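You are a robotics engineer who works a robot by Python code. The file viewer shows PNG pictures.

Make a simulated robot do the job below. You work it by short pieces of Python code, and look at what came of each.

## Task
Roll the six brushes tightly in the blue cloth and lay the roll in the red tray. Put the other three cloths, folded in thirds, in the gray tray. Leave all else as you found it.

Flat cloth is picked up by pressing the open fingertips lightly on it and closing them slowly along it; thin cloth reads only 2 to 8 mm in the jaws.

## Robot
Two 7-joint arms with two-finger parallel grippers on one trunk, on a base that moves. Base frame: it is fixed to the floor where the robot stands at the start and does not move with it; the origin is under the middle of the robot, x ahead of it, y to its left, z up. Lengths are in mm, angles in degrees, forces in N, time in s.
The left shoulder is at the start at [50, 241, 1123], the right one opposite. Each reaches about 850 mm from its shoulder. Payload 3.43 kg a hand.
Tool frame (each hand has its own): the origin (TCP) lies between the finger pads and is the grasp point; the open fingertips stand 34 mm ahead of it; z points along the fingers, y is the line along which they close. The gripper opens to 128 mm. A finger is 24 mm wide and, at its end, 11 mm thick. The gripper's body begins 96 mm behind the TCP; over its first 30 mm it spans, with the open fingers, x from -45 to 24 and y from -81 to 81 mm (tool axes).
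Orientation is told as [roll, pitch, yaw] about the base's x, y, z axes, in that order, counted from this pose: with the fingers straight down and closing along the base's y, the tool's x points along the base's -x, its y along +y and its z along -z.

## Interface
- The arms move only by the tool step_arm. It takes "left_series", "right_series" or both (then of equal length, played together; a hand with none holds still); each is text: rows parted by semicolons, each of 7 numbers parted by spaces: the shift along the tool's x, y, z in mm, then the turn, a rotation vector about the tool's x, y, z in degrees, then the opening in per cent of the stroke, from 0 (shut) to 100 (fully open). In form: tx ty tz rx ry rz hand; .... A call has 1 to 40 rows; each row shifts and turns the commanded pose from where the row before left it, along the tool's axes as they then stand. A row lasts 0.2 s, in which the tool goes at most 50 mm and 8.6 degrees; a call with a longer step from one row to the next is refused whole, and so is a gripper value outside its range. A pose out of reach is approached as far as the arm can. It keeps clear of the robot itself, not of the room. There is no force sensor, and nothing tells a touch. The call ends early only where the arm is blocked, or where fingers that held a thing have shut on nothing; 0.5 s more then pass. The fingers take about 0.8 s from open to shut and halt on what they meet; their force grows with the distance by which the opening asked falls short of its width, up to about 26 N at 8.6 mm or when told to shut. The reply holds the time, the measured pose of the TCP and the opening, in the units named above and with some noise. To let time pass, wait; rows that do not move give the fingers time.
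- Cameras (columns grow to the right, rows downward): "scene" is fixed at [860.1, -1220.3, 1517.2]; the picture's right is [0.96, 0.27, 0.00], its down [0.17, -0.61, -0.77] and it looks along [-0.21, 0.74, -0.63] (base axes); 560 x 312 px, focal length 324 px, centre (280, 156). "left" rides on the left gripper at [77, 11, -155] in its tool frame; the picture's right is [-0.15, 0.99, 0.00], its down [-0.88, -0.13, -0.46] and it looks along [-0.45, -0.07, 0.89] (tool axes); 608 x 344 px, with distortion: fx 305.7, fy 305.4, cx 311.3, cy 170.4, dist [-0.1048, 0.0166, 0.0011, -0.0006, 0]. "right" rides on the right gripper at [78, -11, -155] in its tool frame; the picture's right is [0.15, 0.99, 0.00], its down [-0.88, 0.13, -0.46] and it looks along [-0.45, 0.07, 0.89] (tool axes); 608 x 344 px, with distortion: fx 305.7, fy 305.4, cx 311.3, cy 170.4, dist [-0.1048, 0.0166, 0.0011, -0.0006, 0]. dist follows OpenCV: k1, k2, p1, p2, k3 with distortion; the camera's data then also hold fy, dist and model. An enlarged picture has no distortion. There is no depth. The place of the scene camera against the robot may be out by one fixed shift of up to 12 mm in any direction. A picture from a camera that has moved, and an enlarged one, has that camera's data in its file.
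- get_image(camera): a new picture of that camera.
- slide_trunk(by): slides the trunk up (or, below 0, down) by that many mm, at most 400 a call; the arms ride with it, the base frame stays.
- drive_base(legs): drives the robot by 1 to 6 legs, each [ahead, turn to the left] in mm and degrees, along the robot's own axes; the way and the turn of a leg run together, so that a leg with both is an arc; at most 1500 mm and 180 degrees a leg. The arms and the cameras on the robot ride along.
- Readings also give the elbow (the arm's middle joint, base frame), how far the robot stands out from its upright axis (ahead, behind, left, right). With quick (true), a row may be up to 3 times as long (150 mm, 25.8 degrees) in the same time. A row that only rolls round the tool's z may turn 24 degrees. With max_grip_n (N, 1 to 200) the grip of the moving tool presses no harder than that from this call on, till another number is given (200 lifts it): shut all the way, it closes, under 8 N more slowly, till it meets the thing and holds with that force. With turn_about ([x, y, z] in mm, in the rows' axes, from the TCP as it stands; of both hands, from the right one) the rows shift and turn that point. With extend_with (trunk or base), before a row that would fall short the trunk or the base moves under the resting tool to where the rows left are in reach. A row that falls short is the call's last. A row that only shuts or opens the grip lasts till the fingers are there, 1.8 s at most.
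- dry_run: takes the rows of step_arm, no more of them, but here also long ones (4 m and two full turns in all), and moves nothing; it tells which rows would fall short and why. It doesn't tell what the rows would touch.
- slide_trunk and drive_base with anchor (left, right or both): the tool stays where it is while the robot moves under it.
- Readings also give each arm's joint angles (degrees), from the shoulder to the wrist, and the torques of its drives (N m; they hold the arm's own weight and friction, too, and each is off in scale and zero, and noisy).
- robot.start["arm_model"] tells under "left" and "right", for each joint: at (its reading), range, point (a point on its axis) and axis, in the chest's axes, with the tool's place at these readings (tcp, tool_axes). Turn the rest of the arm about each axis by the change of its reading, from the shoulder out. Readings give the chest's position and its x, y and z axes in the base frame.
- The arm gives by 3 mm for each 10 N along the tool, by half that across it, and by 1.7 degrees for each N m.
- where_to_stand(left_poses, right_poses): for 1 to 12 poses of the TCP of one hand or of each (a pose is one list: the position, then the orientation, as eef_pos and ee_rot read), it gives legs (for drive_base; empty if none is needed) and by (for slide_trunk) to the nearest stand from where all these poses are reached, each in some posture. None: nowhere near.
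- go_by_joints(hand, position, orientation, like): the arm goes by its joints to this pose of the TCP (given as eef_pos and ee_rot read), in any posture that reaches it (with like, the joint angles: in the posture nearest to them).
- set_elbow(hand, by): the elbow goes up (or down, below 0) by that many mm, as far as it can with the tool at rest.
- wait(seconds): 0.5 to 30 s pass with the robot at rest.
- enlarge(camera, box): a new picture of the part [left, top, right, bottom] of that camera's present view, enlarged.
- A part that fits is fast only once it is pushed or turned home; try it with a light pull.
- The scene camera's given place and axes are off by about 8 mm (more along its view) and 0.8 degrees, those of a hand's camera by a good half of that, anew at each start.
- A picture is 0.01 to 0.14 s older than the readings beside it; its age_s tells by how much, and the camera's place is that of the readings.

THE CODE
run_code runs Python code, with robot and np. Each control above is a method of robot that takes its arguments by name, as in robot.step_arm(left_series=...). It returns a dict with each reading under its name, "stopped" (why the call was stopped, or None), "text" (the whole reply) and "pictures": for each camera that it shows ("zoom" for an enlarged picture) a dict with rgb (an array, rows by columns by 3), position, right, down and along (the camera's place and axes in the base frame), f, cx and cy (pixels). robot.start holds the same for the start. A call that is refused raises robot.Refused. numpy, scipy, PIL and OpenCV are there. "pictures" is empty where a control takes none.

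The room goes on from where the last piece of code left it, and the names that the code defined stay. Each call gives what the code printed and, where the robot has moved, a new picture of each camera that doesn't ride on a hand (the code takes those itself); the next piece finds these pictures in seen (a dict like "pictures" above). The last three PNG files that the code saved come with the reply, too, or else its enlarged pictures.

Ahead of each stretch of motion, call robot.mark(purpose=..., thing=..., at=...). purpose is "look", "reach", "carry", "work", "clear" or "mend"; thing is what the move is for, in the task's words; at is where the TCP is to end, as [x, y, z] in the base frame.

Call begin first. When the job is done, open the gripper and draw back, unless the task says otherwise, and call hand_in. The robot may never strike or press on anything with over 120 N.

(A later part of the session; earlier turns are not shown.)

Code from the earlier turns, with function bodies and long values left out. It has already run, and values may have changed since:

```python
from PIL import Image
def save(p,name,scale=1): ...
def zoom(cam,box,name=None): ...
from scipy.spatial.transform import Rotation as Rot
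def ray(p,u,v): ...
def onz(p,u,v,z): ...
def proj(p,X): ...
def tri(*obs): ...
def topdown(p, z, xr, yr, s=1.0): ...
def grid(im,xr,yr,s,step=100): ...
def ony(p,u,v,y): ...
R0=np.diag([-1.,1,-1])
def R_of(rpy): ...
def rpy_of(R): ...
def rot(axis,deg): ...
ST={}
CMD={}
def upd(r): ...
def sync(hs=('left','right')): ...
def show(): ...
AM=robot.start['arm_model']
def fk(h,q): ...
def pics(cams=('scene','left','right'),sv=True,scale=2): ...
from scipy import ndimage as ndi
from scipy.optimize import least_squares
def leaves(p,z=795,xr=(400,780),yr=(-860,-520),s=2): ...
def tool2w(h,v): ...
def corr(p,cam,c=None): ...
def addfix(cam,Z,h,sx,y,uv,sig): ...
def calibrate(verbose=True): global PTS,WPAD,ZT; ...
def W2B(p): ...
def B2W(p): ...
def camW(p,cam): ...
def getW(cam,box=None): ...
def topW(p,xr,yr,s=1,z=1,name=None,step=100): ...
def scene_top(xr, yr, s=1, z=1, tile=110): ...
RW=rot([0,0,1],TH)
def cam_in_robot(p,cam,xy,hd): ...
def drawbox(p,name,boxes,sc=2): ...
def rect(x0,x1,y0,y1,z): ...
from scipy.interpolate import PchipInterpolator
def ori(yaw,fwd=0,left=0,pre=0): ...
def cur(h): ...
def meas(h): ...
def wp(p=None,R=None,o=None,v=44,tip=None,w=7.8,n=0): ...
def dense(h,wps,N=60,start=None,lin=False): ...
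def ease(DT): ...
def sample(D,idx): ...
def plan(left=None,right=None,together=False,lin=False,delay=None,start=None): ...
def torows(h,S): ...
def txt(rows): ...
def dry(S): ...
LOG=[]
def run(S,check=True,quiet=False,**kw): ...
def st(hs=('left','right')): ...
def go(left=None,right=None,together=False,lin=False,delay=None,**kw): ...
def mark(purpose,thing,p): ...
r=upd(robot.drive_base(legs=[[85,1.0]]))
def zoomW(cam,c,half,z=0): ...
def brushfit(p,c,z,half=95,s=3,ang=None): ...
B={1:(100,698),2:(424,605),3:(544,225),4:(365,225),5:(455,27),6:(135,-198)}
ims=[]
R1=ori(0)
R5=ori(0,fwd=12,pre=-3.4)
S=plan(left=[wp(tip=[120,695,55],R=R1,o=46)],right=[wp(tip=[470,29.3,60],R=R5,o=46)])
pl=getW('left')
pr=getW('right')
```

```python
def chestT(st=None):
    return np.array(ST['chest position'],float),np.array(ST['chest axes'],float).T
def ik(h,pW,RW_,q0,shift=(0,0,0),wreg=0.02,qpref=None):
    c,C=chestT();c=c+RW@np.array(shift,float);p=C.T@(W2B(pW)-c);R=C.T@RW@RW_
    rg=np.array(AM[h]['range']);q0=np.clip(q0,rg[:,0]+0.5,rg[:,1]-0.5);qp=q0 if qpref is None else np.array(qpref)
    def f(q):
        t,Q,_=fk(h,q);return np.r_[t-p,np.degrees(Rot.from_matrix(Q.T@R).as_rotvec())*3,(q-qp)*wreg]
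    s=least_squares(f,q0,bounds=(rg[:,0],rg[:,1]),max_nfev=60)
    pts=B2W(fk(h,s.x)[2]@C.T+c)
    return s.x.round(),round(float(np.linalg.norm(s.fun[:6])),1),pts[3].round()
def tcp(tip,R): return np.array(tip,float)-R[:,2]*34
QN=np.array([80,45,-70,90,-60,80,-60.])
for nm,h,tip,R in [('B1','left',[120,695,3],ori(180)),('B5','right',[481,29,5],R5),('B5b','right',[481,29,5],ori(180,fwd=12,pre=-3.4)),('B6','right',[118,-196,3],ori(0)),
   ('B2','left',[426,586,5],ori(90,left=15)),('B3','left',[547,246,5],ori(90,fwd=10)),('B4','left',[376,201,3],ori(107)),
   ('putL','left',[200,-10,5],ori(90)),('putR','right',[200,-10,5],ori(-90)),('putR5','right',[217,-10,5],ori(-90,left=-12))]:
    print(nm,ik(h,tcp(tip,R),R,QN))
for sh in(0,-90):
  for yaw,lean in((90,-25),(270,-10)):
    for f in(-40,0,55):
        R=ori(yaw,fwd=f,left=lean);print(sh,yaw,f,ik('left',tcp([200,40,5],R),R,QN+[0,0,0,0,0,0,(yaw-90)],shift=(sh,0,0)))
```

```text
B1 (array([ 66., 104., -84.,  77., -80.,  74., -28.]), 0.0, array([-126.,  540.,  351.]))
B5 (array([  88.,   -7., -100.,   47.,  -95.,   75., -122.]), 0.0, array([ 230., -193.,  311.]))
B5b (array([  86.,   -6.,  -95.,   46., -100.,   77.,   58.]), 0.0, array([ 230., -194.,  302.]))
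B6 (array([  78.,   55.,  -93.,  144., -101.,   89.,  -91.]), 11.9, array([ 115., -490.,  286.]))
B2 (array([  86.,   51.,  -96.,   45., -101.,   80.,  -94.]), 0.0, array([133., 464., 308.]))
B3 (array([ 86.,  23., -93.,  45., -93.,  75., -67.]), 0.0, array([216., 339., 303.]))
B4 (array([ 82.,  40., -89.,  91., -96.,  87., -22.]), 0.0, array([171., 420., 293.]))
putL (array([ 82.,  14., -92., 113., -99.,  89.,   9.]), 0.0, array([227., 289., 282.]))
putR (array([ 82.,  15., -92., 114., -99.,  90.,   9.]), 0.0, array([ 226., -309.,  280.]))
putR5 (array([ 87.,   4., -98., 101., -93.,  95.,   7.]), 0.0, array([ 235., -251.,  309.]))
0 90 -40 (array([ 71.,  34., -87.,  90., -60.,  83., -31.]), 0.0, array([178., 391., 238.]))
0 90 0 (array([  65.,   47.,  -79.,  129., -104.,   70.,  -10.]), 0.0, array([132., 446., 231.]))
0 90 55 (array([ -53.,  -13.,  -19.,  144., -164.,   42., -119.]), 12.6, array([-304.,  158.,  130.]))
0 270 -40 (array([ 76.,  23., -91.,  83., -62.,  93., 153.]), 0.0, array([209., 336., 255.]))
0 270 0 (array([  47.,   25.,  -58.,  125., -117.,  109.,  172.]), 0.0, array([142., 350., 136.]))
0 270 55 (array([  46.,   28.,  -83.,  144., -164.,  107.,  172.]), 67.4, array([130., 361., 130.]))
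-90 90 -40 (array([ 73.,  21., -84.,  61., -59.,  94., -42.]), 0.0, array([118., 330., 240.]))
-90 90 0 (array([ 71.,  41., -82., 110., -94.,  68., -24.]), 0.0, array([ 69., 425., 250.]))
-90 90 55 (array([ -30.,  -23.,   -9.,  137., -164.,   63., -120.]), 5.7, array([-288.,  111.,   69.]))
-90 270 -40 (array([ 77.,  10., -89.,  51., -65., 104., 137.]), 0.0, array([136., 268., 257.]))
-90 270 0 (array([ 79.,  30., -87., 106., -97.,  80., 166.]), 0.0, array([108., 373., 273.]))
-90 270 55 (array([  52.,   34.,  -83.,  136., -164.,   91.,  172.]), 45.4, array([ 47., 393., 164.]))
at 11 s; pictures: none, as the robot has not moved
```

```python
def gbj(h,tip,R,like):
    r=upd(robot.go_by_joints(hand=h,position=W2B(tcp(tip,R)).round(1).tolist(),orientation=rpy_of(RW@R).round(2).tolist(),like=[float(v) for v in like]))
    sync([h]); print(r['stopped'],{k:v for k,v in r.items() if k not in robot.start}); st([h])
tip=[458,30,115]
q=ik('right',tcp(tip,R5),R5,[86,-6,-100,47,-95,75,-122]);print(q)
mark('reach','brush',tcp(tip,R5))
gbj('right',tip,R5,q[0])
pr=getW('right');save(pr,'right.png',2)
print(brushfit(pr,np.array([455,30.]),9.5)[0])
```

```text
(array([  99.,   -3.,  -94.,   56.,  -91.,   85., -117.]), 0.0, array([ 230., -213.,  371.]))
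None {}
right tip [458.5  29.8 115.4] err [0. 0. 0.] rerr 0.0 open 128.0 q [99, -3, -94, 56, -90, 86, -118] t 15.3
{'c': array([458.9,  29. ]), 'ang': np.float64(176.7), 'len': np.float64(108.7), 'wid': np.float64(15.6)}
at 15 s; pictures: scene, right.png
```

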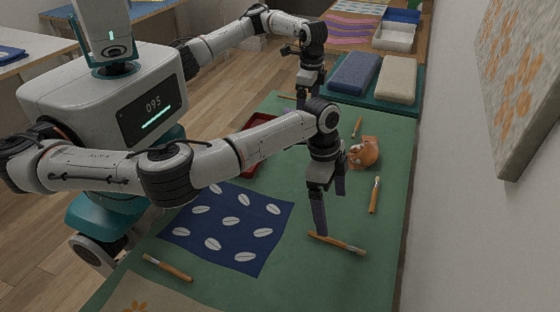

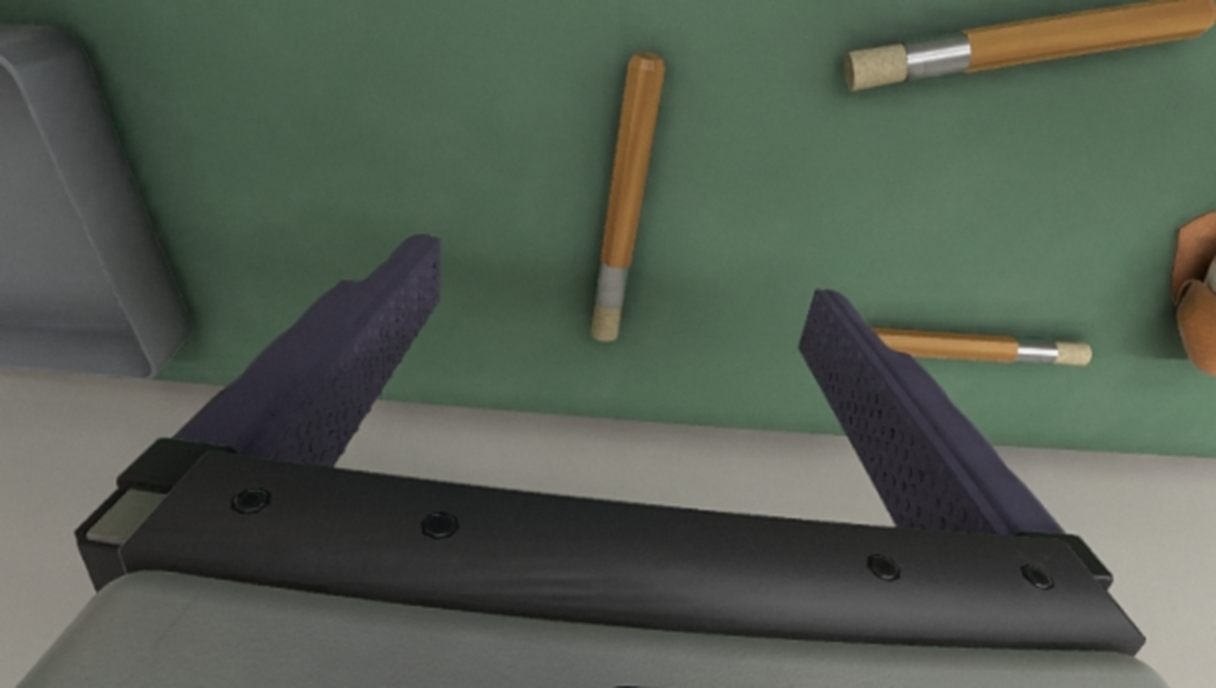

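```python
TRAYPICS=[pr]
R1=ori(180)
S=plan(left=[wp(tip=[215,520,135],R=ori(90),o=90,w=8.3),wp(tip=[120,695,60],R=R1,o=46,w=8.3)],
       right=[wp(tip=[474,29,35],o=46,v=25),wp(tip=[480,28.6,6],v=15)],delay={'right':12})
print(len(S['left']))
mark('reach','brushes',[120,695,94])
run(S)
pl=getW('left');pr=getW('right');save(pl,'left.png',2);save(pr,'right.png',2)
print(brushfit(pl,np.array([100,695.]),10)[0],brushfit(pr,np.array([455,30.]),9.5)[0])
print(ST['right_joint torques'])
```

```text
23
STOP None {"left joints allow a turn about the tool's z of": [140.0, -200.0], "right joints allow a turn about the tool's z of": [290.0, -50.0]}
left tip [119.9 694.8  60.4] err [ 0.  -0.3  0.4] rerr 0.2 open 46.1 q [119, 106, -107, 78, -100, 99, -28] t 20.4
right tip [479.4  29.3   5.8] err [-0.8  0.5 -0.3] rerr 0.4 open 45.4 q [88, -6, -99, 48, -96, 75, -121] t 20.4
{'c': array([ 93.4, 697.6]), 'ang': np.float64(0.4), 'len': np.float64(94.0), 'wid': np.float64(11.2)} {'c': array([459.6,  28.8]), 'ang': np.float64(176.7), 'len': np.float64(111.3), 'wid': np.float64(15.8)}
[15.56, 0.88, 4.46, -1.0, -0.11, -0.03, -0.16]
at 20 s; pictures: scene, left.png, right.png
```

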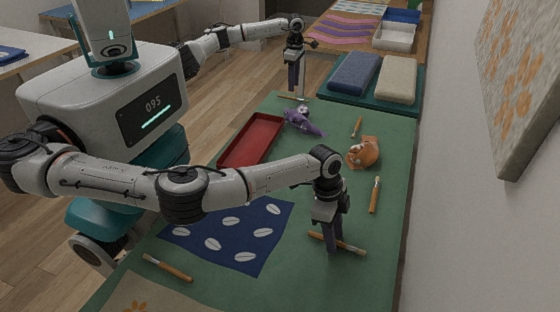

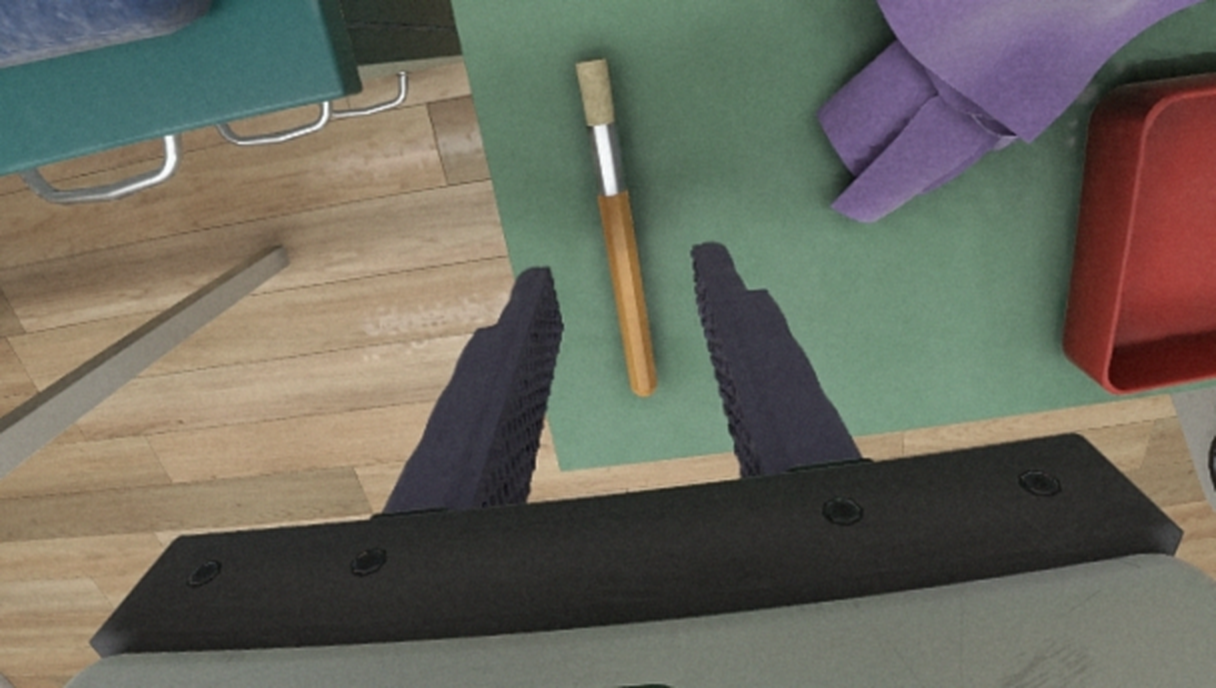

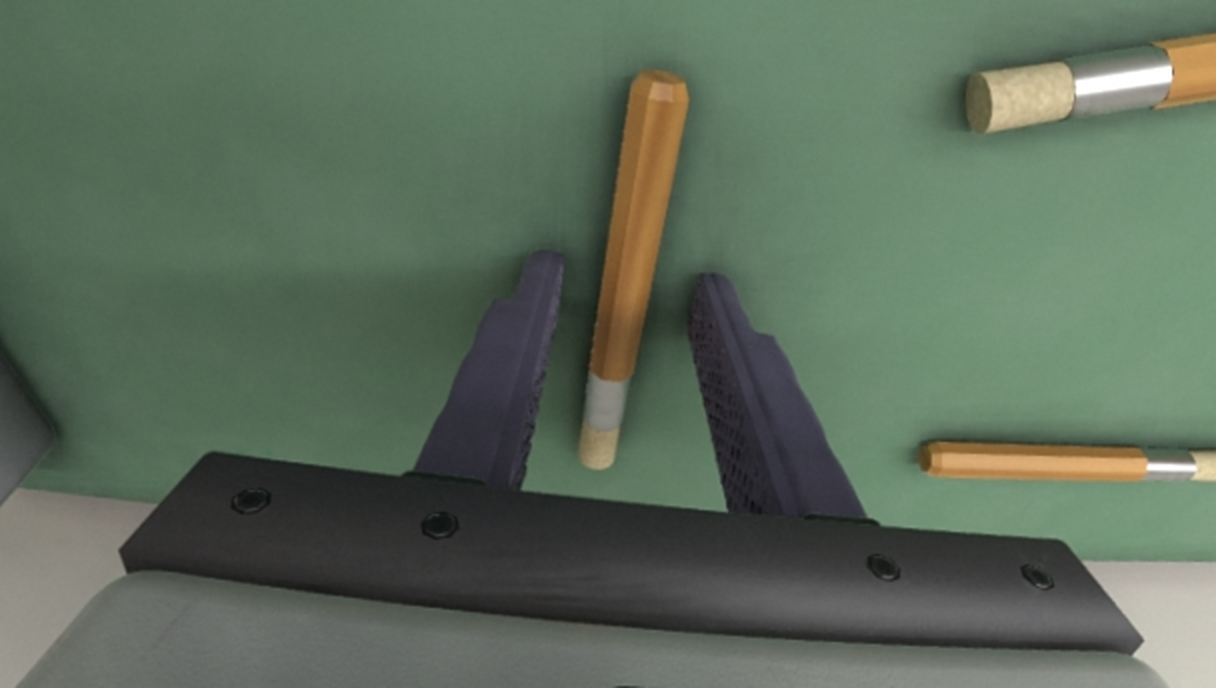

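```python
_run=run
def run(S,check=True,quiet=False,**kw):
    if check:
        t=dry(S)
        if 'every row is in reach' not in t: print('NOT RUN:',t); return False
    RS={h:torows(h,s) for h,s in S.items()};n=len(next(iter(S.values())))
    for i in range(0,n,40):
        r=upd(robot.step_arm(**{h+'_series':txt(RS[h][0][i:i+40]) for h in S},**kw));LOG.append(r['text'])
        j=min(i+40,n)-1
        for h in S: CMD[h]=[W2B(S[h][j][0]),RW@S[h][j][1],RS[h][1][j]]
        extra={k:v for k,v in r.items() if k not in robot.start and 'allow a turn' not in k}
        if r['stopped'] or extra:
            print('STOP',r['stopped'],extra)
            if r['stopped']: sync(list(S)); st(); return False
    if not quiet: st(list(S))
    return True
def grip(left=None,right=None,**kw):
    S={h:[(cur(h)[0],cur(h)[1],o)] for h,o in(('left',left),('right',right)) if o is not None}
    return run(S,check=False,**kw)
mark('reach','brushes',[120,697,37])
go(left=[wp(tip=[120.5,697.5,14],o=36,v=25),wp(tip=[120.5,697.5,2.5],v=10)])
grip(0,0)
```

```text
left tip [120.8 697.3   2.7] err [ 0.3 -0.3  0.2] rerr 0.1 open 36.2 q [119, 106, -118, 76, -98, 88, -28] t 21.6
left tip [120.8 697.3   2.7] err [ 0.3 -0.3  0.2] rerr 0.1 open 10.9 q [119, 107, -118, 76, -98, 88, -28] t 22.6
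right tip [479.6  29.4   6. ] err [-0.5  0.8 -0.1] rerr 0.2 open 14.6 q [88, -6, -100, 47, -96, 75, -121] t 22.6
at 23 s; pictures: scene
```

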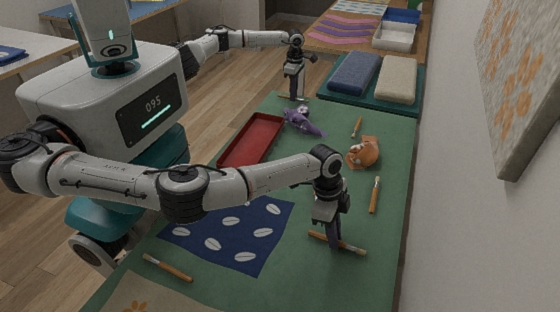

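```python
RP5=ori(-90,left=-12)
S=plan(left=[wp(tip=[125,690,60],v=30),wp(tip=[175,520,115],R=ori(150)),wp(tip=[215,120,75],R=ori(97)),wp(tip=[219.5,-12,25],R=ori(90),v=35),wp(tip=[219.5,-12,4.5],v=10)],
       right=[wp(tip=[470,20,50],v=30),wp(tip=[370,-170,90],R=ori(-35,fwd=7,left=-5)),wp(tip=[255,-330,70],R=RP5)])
mark('carry','brush',[219.5,-12,38])
if run(S):
    pl=getW('left');pr=getW('right');save(pl,'left.png',2);save(pr,'right.png',2);TRAYPICS.append(pr)
```

```text
left tip [219.  -12.6   4.2] err [-0.5 -0.5 -0.3] rerr 0.1 open 10.9 q [98, 11, -108, 109, -87, 72, 6] t 27.5
right tip [ 255.8 -330.    68.4] err [ 0.8  0.1 -1.7] rerr 0.2 open 14.6 q [100, 63, -101, 122, -93, 96, -32] t 27.5
at 28 s; pictures: scene, left.png, right.png
```

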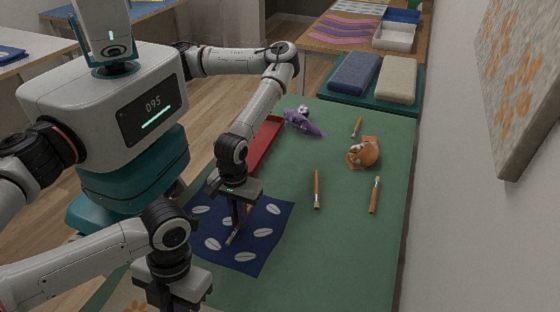

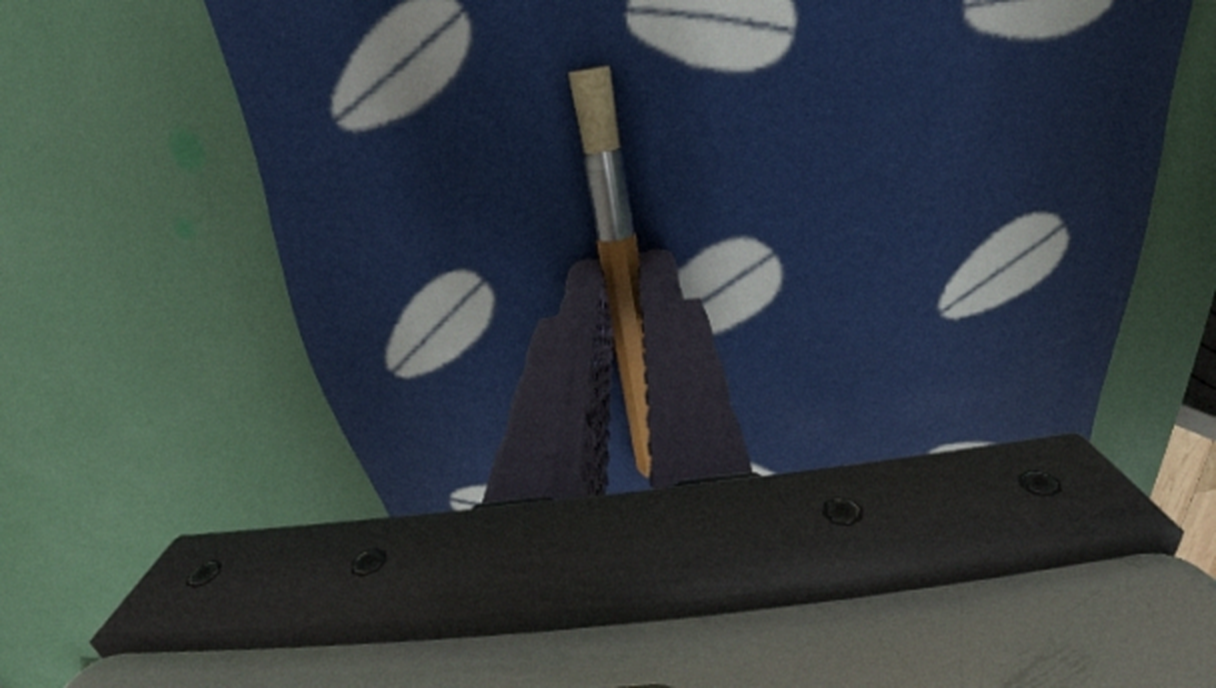

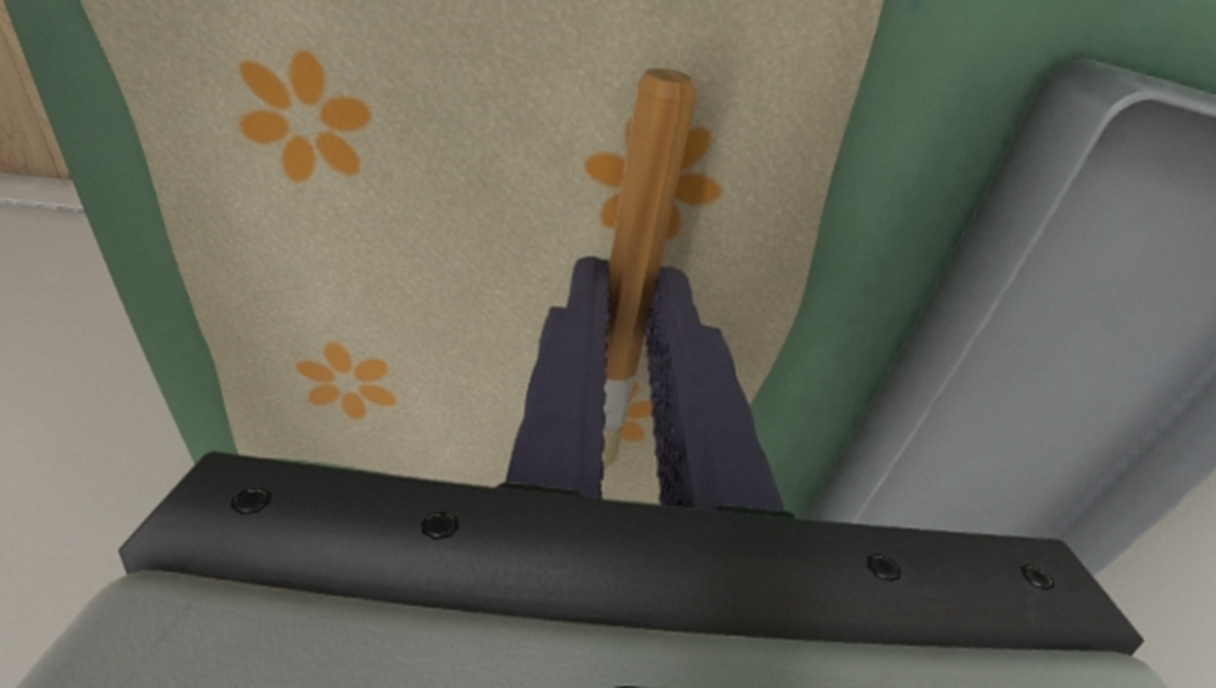

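```python
mark('clear','brush',[225,0,90])
grip(left=22,quiet=True)
R4=ori(107.4)
S=plan(left=[wp(tip=[219.5,-10,35],v=25),wp(tip=[310,130,65],R=ori(101),o=40),wp(tip=[376,201,30],R=R4,v=35),wp(tip=[376,201,3.5],v=12)],
       right=[wp(tip=[238,-100,55]),wp(tip=[233.3,-12,32],v=30),wp(tip=[233.3,-12,16],v=10)],delay={'right':3})
mark('carry','brush',[233,-5,50])
if run(S):
    pl=getW('left');pr=getW('right');save(pl,'left.png',2);save(pr,'right.png',2)
    print(brushfit(pl,np.array([367,228.]),8)[0])
```

```text
left tip [375.4 200.5   4.2] err [-0.7 -0.5  0.7] rerr 0.4 open 39.8 q [98, 38, -111, 92, -84, 74, -22] t 31.2
right tip [233.1 -11.2  17.2] err [-0.3  0.7  1.2] rerr 0.3 open 14.6 q [92, 4, -100, 99, -89, 92, 4] t 31.2
{'c': array([367.9, 225.4]), 'ang': np.float64(107.3), 'len': np.float64(115.3), 'wid': np.float64(16.4)}
at 31 s; pictures: scene, left.png, right.png
```

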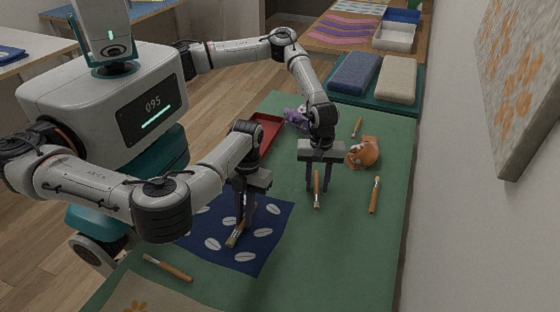

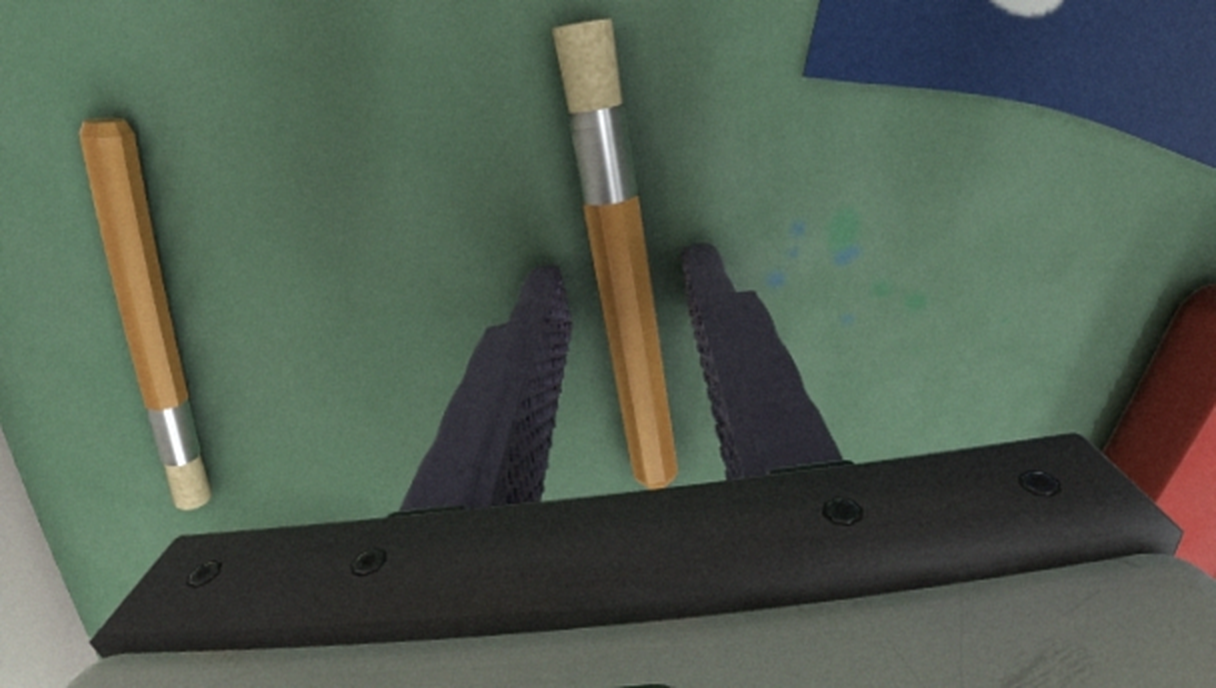

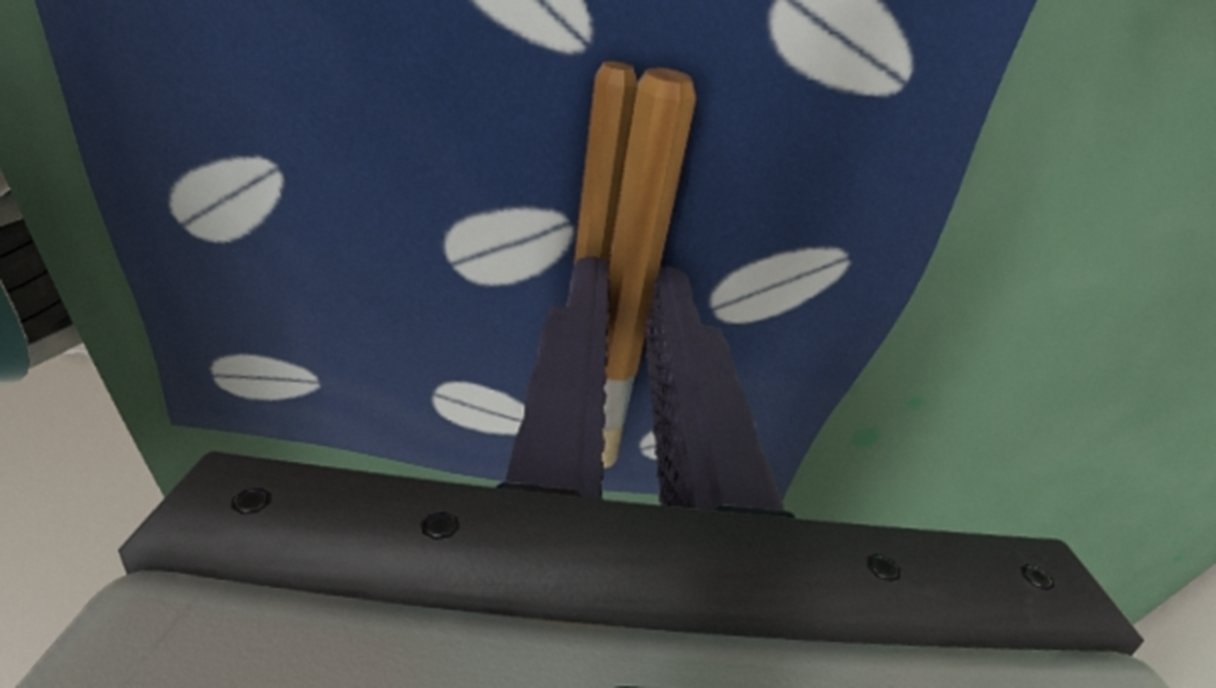

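```python
mark('clear','brush',[233,-5,50])
grip(left=0,right=23)
R6=ori(0,fwd=-12,pre=-5.4)
S=plan(left=[wp(tip=[374,198,40],v=25),wp(tip=[270,70,60],R=ori(96)),wp(tip=[205,-12,32],R=ori(90),v=30)],
       right=[wp(tip=[233.3,-17,45],v=25),wp(tip=[205,-200,80],R=ori(-62,fwd=-4,left=-6),o=38),wp(tip=[150,-290,70],R=ori(-20,fwd=-12))],delay={'left':3})
mark('carry','brush',[205,-12,66])
if run(S):
    pl=getW('left');pr=getW('right');save(pl,'left.png',2);save(pr,'right.png',2)
    Z=zoomW('scene',(220,-12),(70,110),8);topW(Z,(150,290),(-130,110),4,8,'top.png',10)
```

```text
left tip [375.3 200.5   4. ] err [-0.8 -0.5  0.5] rerr 0.4 open 15.7 q [98, 38, -111, 92, -84, 74, -22] t 32.0
right tip [233.5 -11.   17.1] err [0.2 0.8 1.1] rerr 0.4 open 22.7 q [92, 5, -100, 99, -88, 92, 4] t 32.0
left tip [204.2 -12.   31.7] err [-0.9 -0.1 -0.3] rerr 0.2 open 15.7 q [102, 11, -105, 112, -84, 74, 9] t 35.2
right tip [ 150.2 -290.3   68.2] err [ 0.1 -0.5 -1.8] rerr 0.3 open 37.6 q [93, 73, -91, 132, -78, 96, -100] t 35.2
at 35 s; pictures: scene, left.png, right.png, top.png
```

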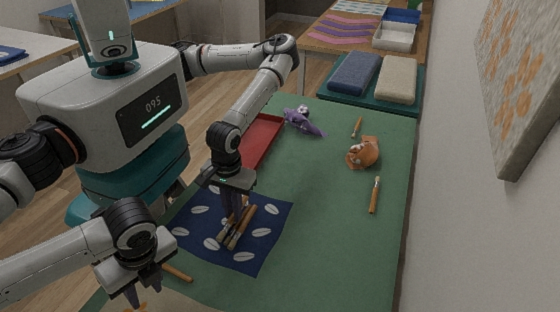

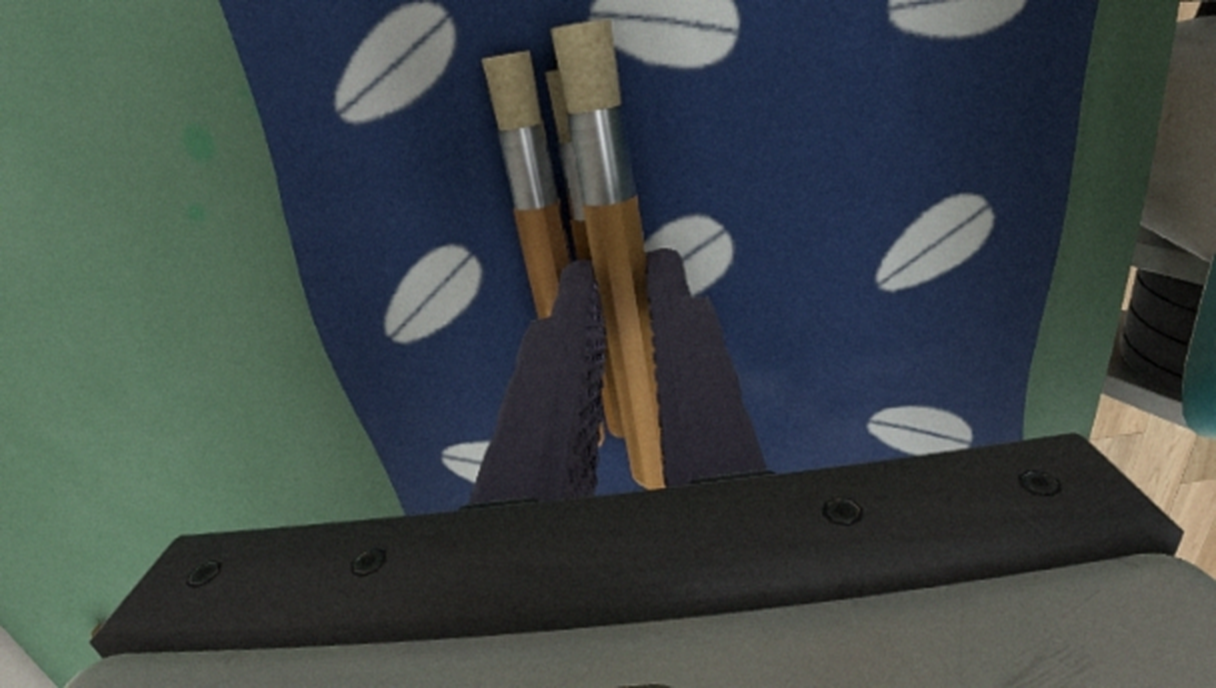

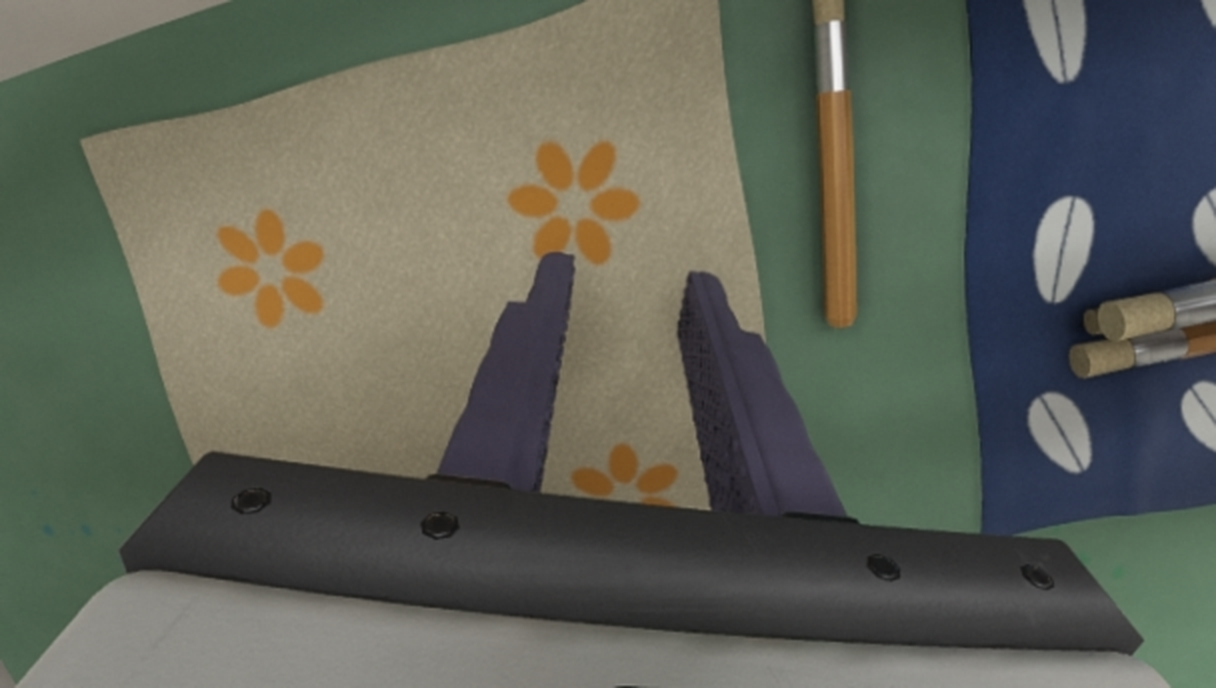

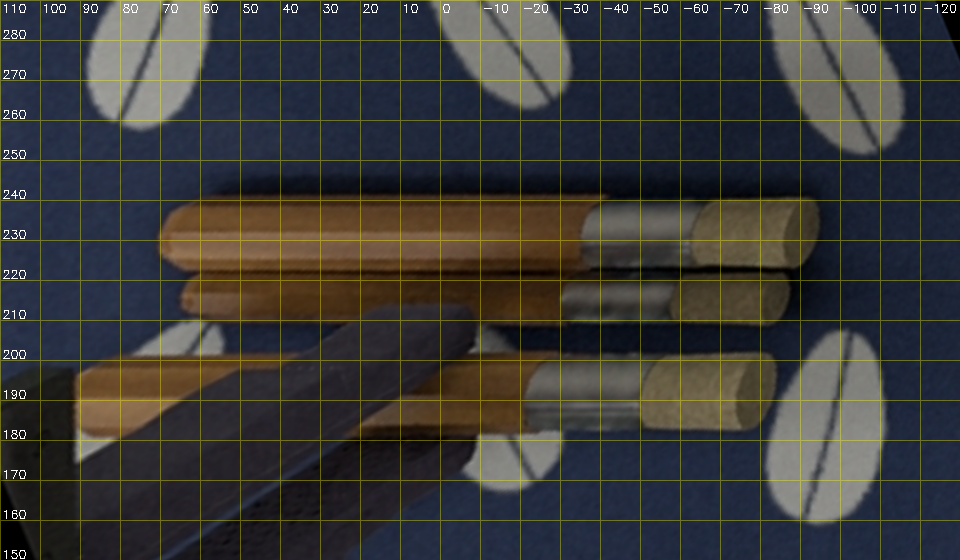

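```python
topW(pl,(170,270),(-110,70),5,7,'top.png',10)
mark('carry','brush',[202.5,-12,47])
go(left=[wp(tip=[202.8,-12,13.5],v=10)],quiet=True)
grip(left=24,quiet=True)
R3=ori(91.5,fwd=8)
S=plan(left=[wp(tip=[203,-10,45],v=25),wp(tip=[400,150,70],R=ori(91,fwd=4),o=32),wp(tip=[544,246,28],R=R3,v=35)],
       right=[wp(tip=[124,-200,35],R=R6,v=30),wp(tip=[118.5,-196,5.5],v=12)],delay={'right':4})
mark('reach','brushes',[540,246,62])
if run(S):
    pl=getW('left');pr=getW('right');save(pl,'left.png',2);save(pr,'right.png',2)
    print(brushfit(pl,np.array([548,221.]),7)[0],brushfit(pr,np.array([143,-198.]),6)[0])
    Z=zoomW('scene',(220,-12),(70,110),8);topW(Z,(150,290),(-130,110),4,8,'top.png',10)
```

```text
left tip [542.8 245.9  28.2] err [-1.2  0.   0.2] rerr 0.2 open 31.7 q [92, 22, -104, 44, -82, 75, -67] t 40.0
right tip [ 119.3 -196.5    5.4] err [ 0.8 -0.5 -0.1] rerr 0.0 open 37.4 q [84, 56, -97, 137, -89, 85, -94] t 40.0
{'c': array([547.8, 220.6]), 'ang': np.float64(91.3), 'len': np.float64(107.7), 'wid': np.float64(15.0)} {'c': array([ 144.6, -197.8]), 'ang': np.float64(174.6), 'len': np.float64(102.6), 'wid': np.float64(13.2)}
at 40 s; pictures: scene, left.png, right.png, top.png
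```

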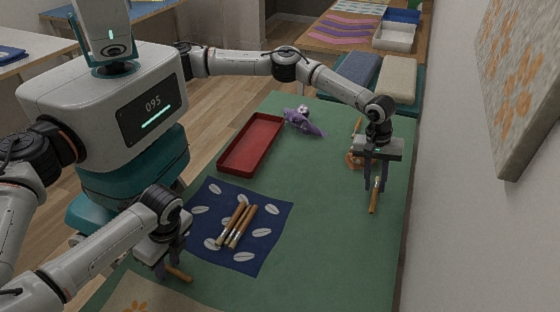

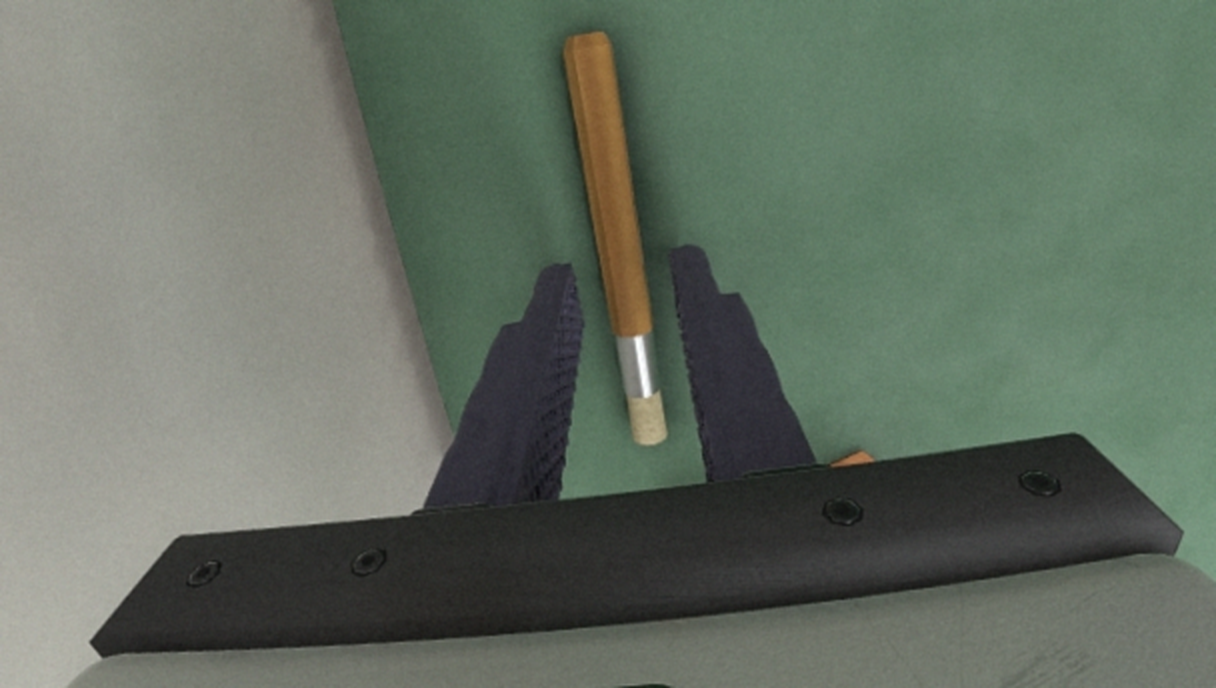

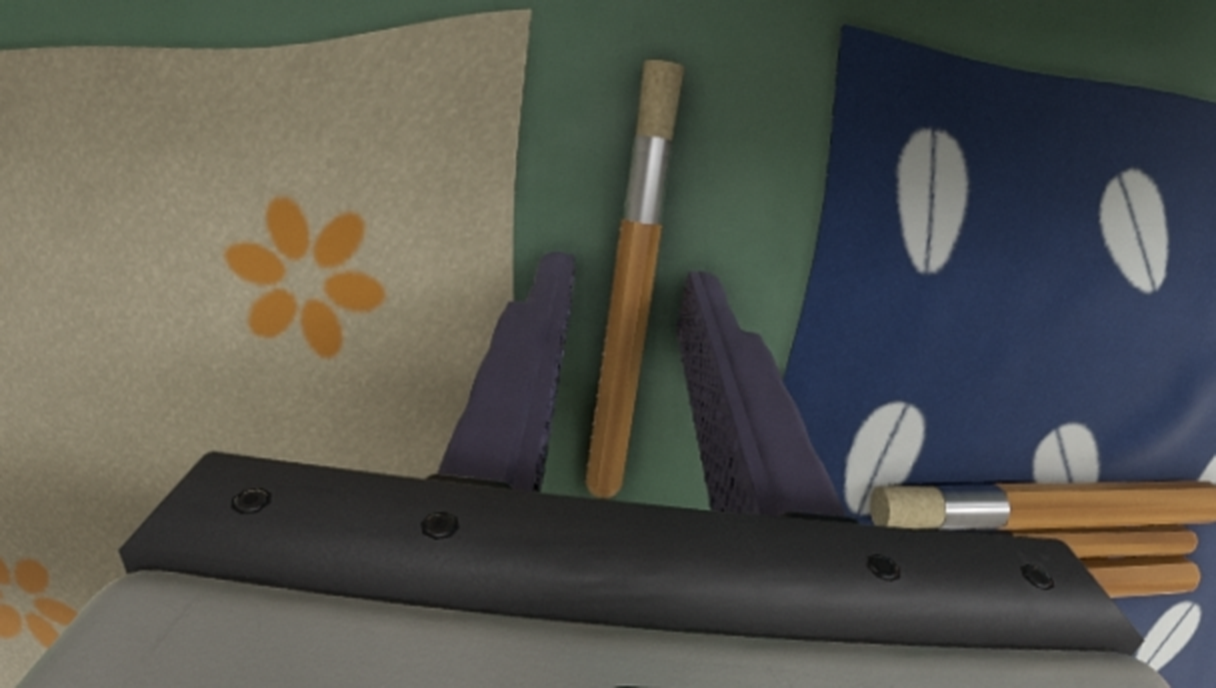

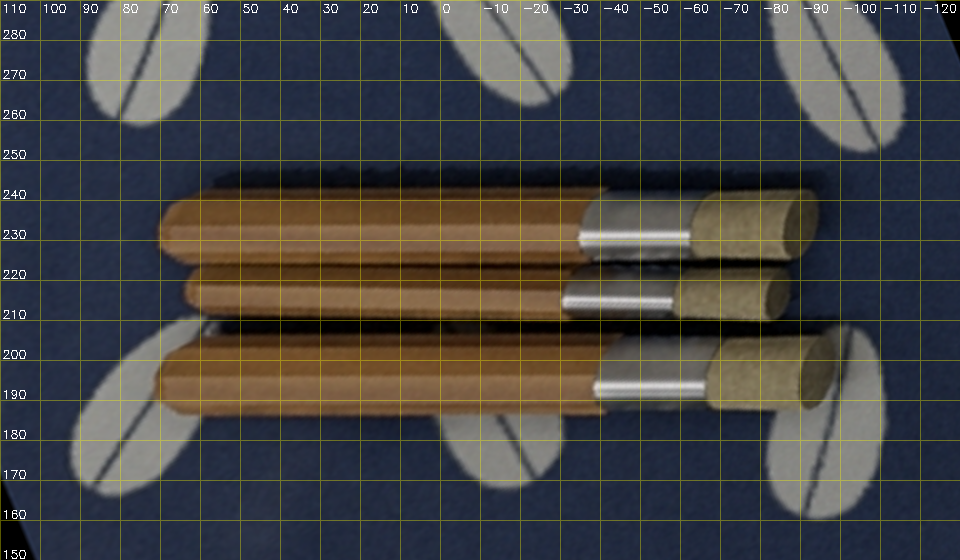

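```python
mark('reach','brushes',[543,246,39])
go(left=[wp(tip=[548.5,246,5],v=12)],quiet=True)
grip(0,0)
RP6=ori(-90,left=12)
S=plan(left=[wp(tip=[540,246,40],v=25),wp(tip=[330,230,75],R=ori(90))],
       right=[wp(tip=[120,-194,40],v=25),wp(tip=[185,-90,65],R=ori(-55,fwd=-5,left=7)),wp(tip=[223,-12,36],R=RP6,v=30),wp(tip=[223,-12,20],v=9)])
mark('carry','brush',[223,-19,53])
if run(S):
    pl=getW('left');pr=getW('right');save(pl,'left.png',2);save(pr,'right.png',2)
```

```text
left tip [547.5 245.7   5.8] err [-1.1 -0.2  0.8] rerr 0.2 open 14.1 q [89, 20, -104, 40, -82, 73, -69] t 41.5
right tip [ 119.6 -196.9    5.4] err [ 1.  -0.9 -0.1] rerr 0.2 open 11.8 q [84, 56, -97, 137, -90, 85, -94] t 41.5
left tip [329.4 229.8  75.6] err [-0.8 -0.2  0.6] rerr 0.3 open 14.1 q [107, 49, -108, 105, -81, 82, -37] t 45.0
right tip [223.8 -11.8  20.9] err [0.6 0.1 0.8] rerr 0.5 open 11.8 q [88, 26, -96, 118, -96, 73, 1] t 45.0
at 45 s; pictures: scene, left.png, right.png
```

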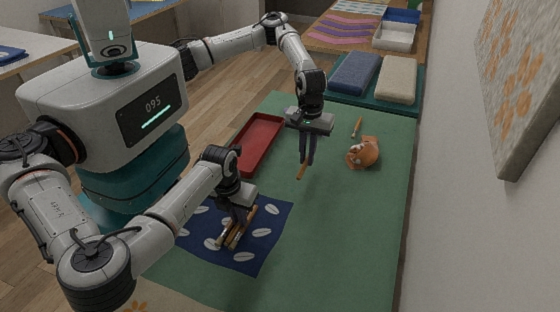

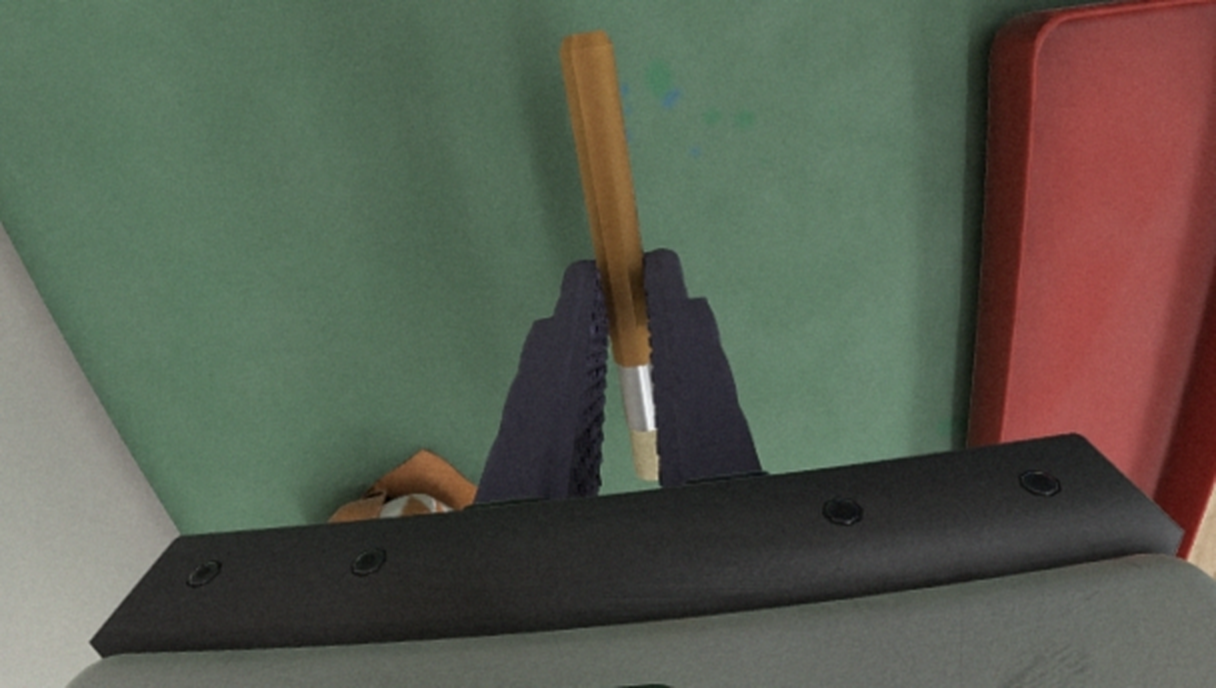

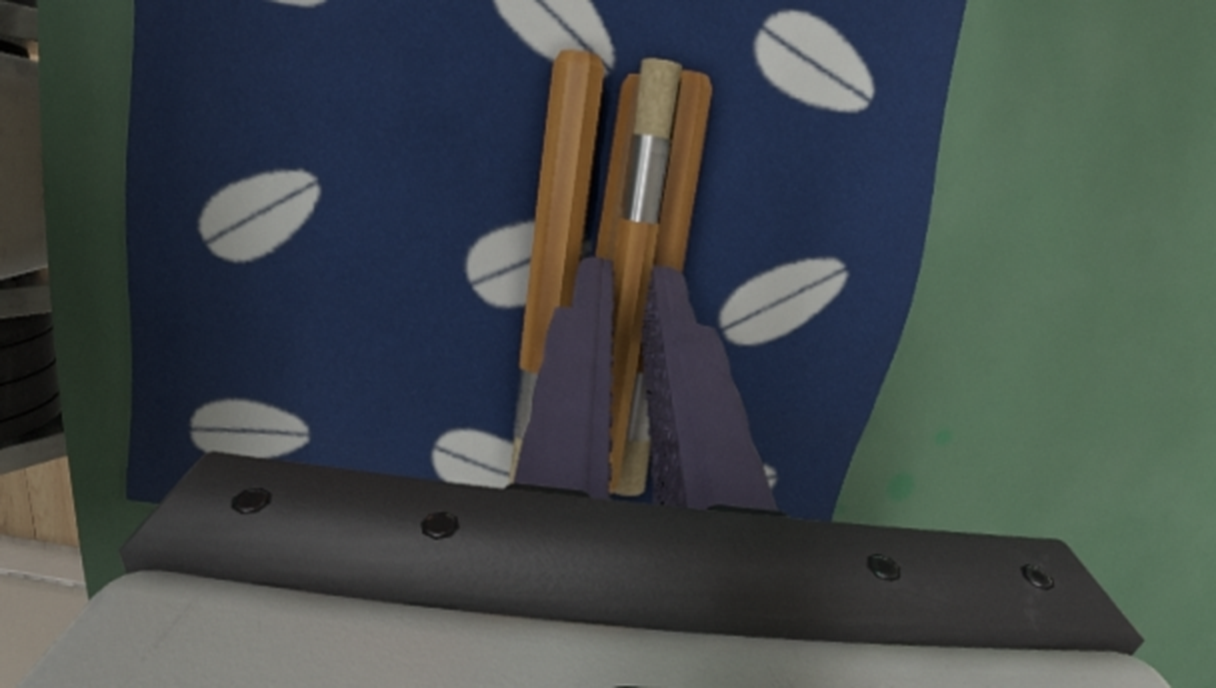

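```python
mark('clear','brush',[300,-270,104])
grip(right=19,quiet=True)
S=plan(right=[wp(tip=[223,-18,48],v=25),wp(tip=[310,-270,70],o=30)],
       left=[wp(tip=[225,20,60]),wp(tip=[209.5,-12,40],v=25)],delay={'left':3})
mark('carry','brush',[209.5,-12,74])
if run(S):
    pl=getW('left');save(pl,'left.png',2)
    Z=zoomW('scene',(220,-12),(70,110),8);topW(Z,(150,290),(-130,110),4,12,'top.png',10);save(Z,'z1.png',2)
```

```text
left tip [208.5 -12.4  40. ] err [-1.1 -0.4  0. ] rerr 0.2 open 14.1 q [102, 12, -104, 112, -83, 75, 8] t 48.7
right tip [ 310.9 -270.3   68.3] err [ 1.  -0.3 -1.7] rerr 0.2 open 29.9 q [91, 64, -90, 107, -80, 83, -47] t 48.7
at 49 s; pictures: scene, left.png, top.png, z1.png
```

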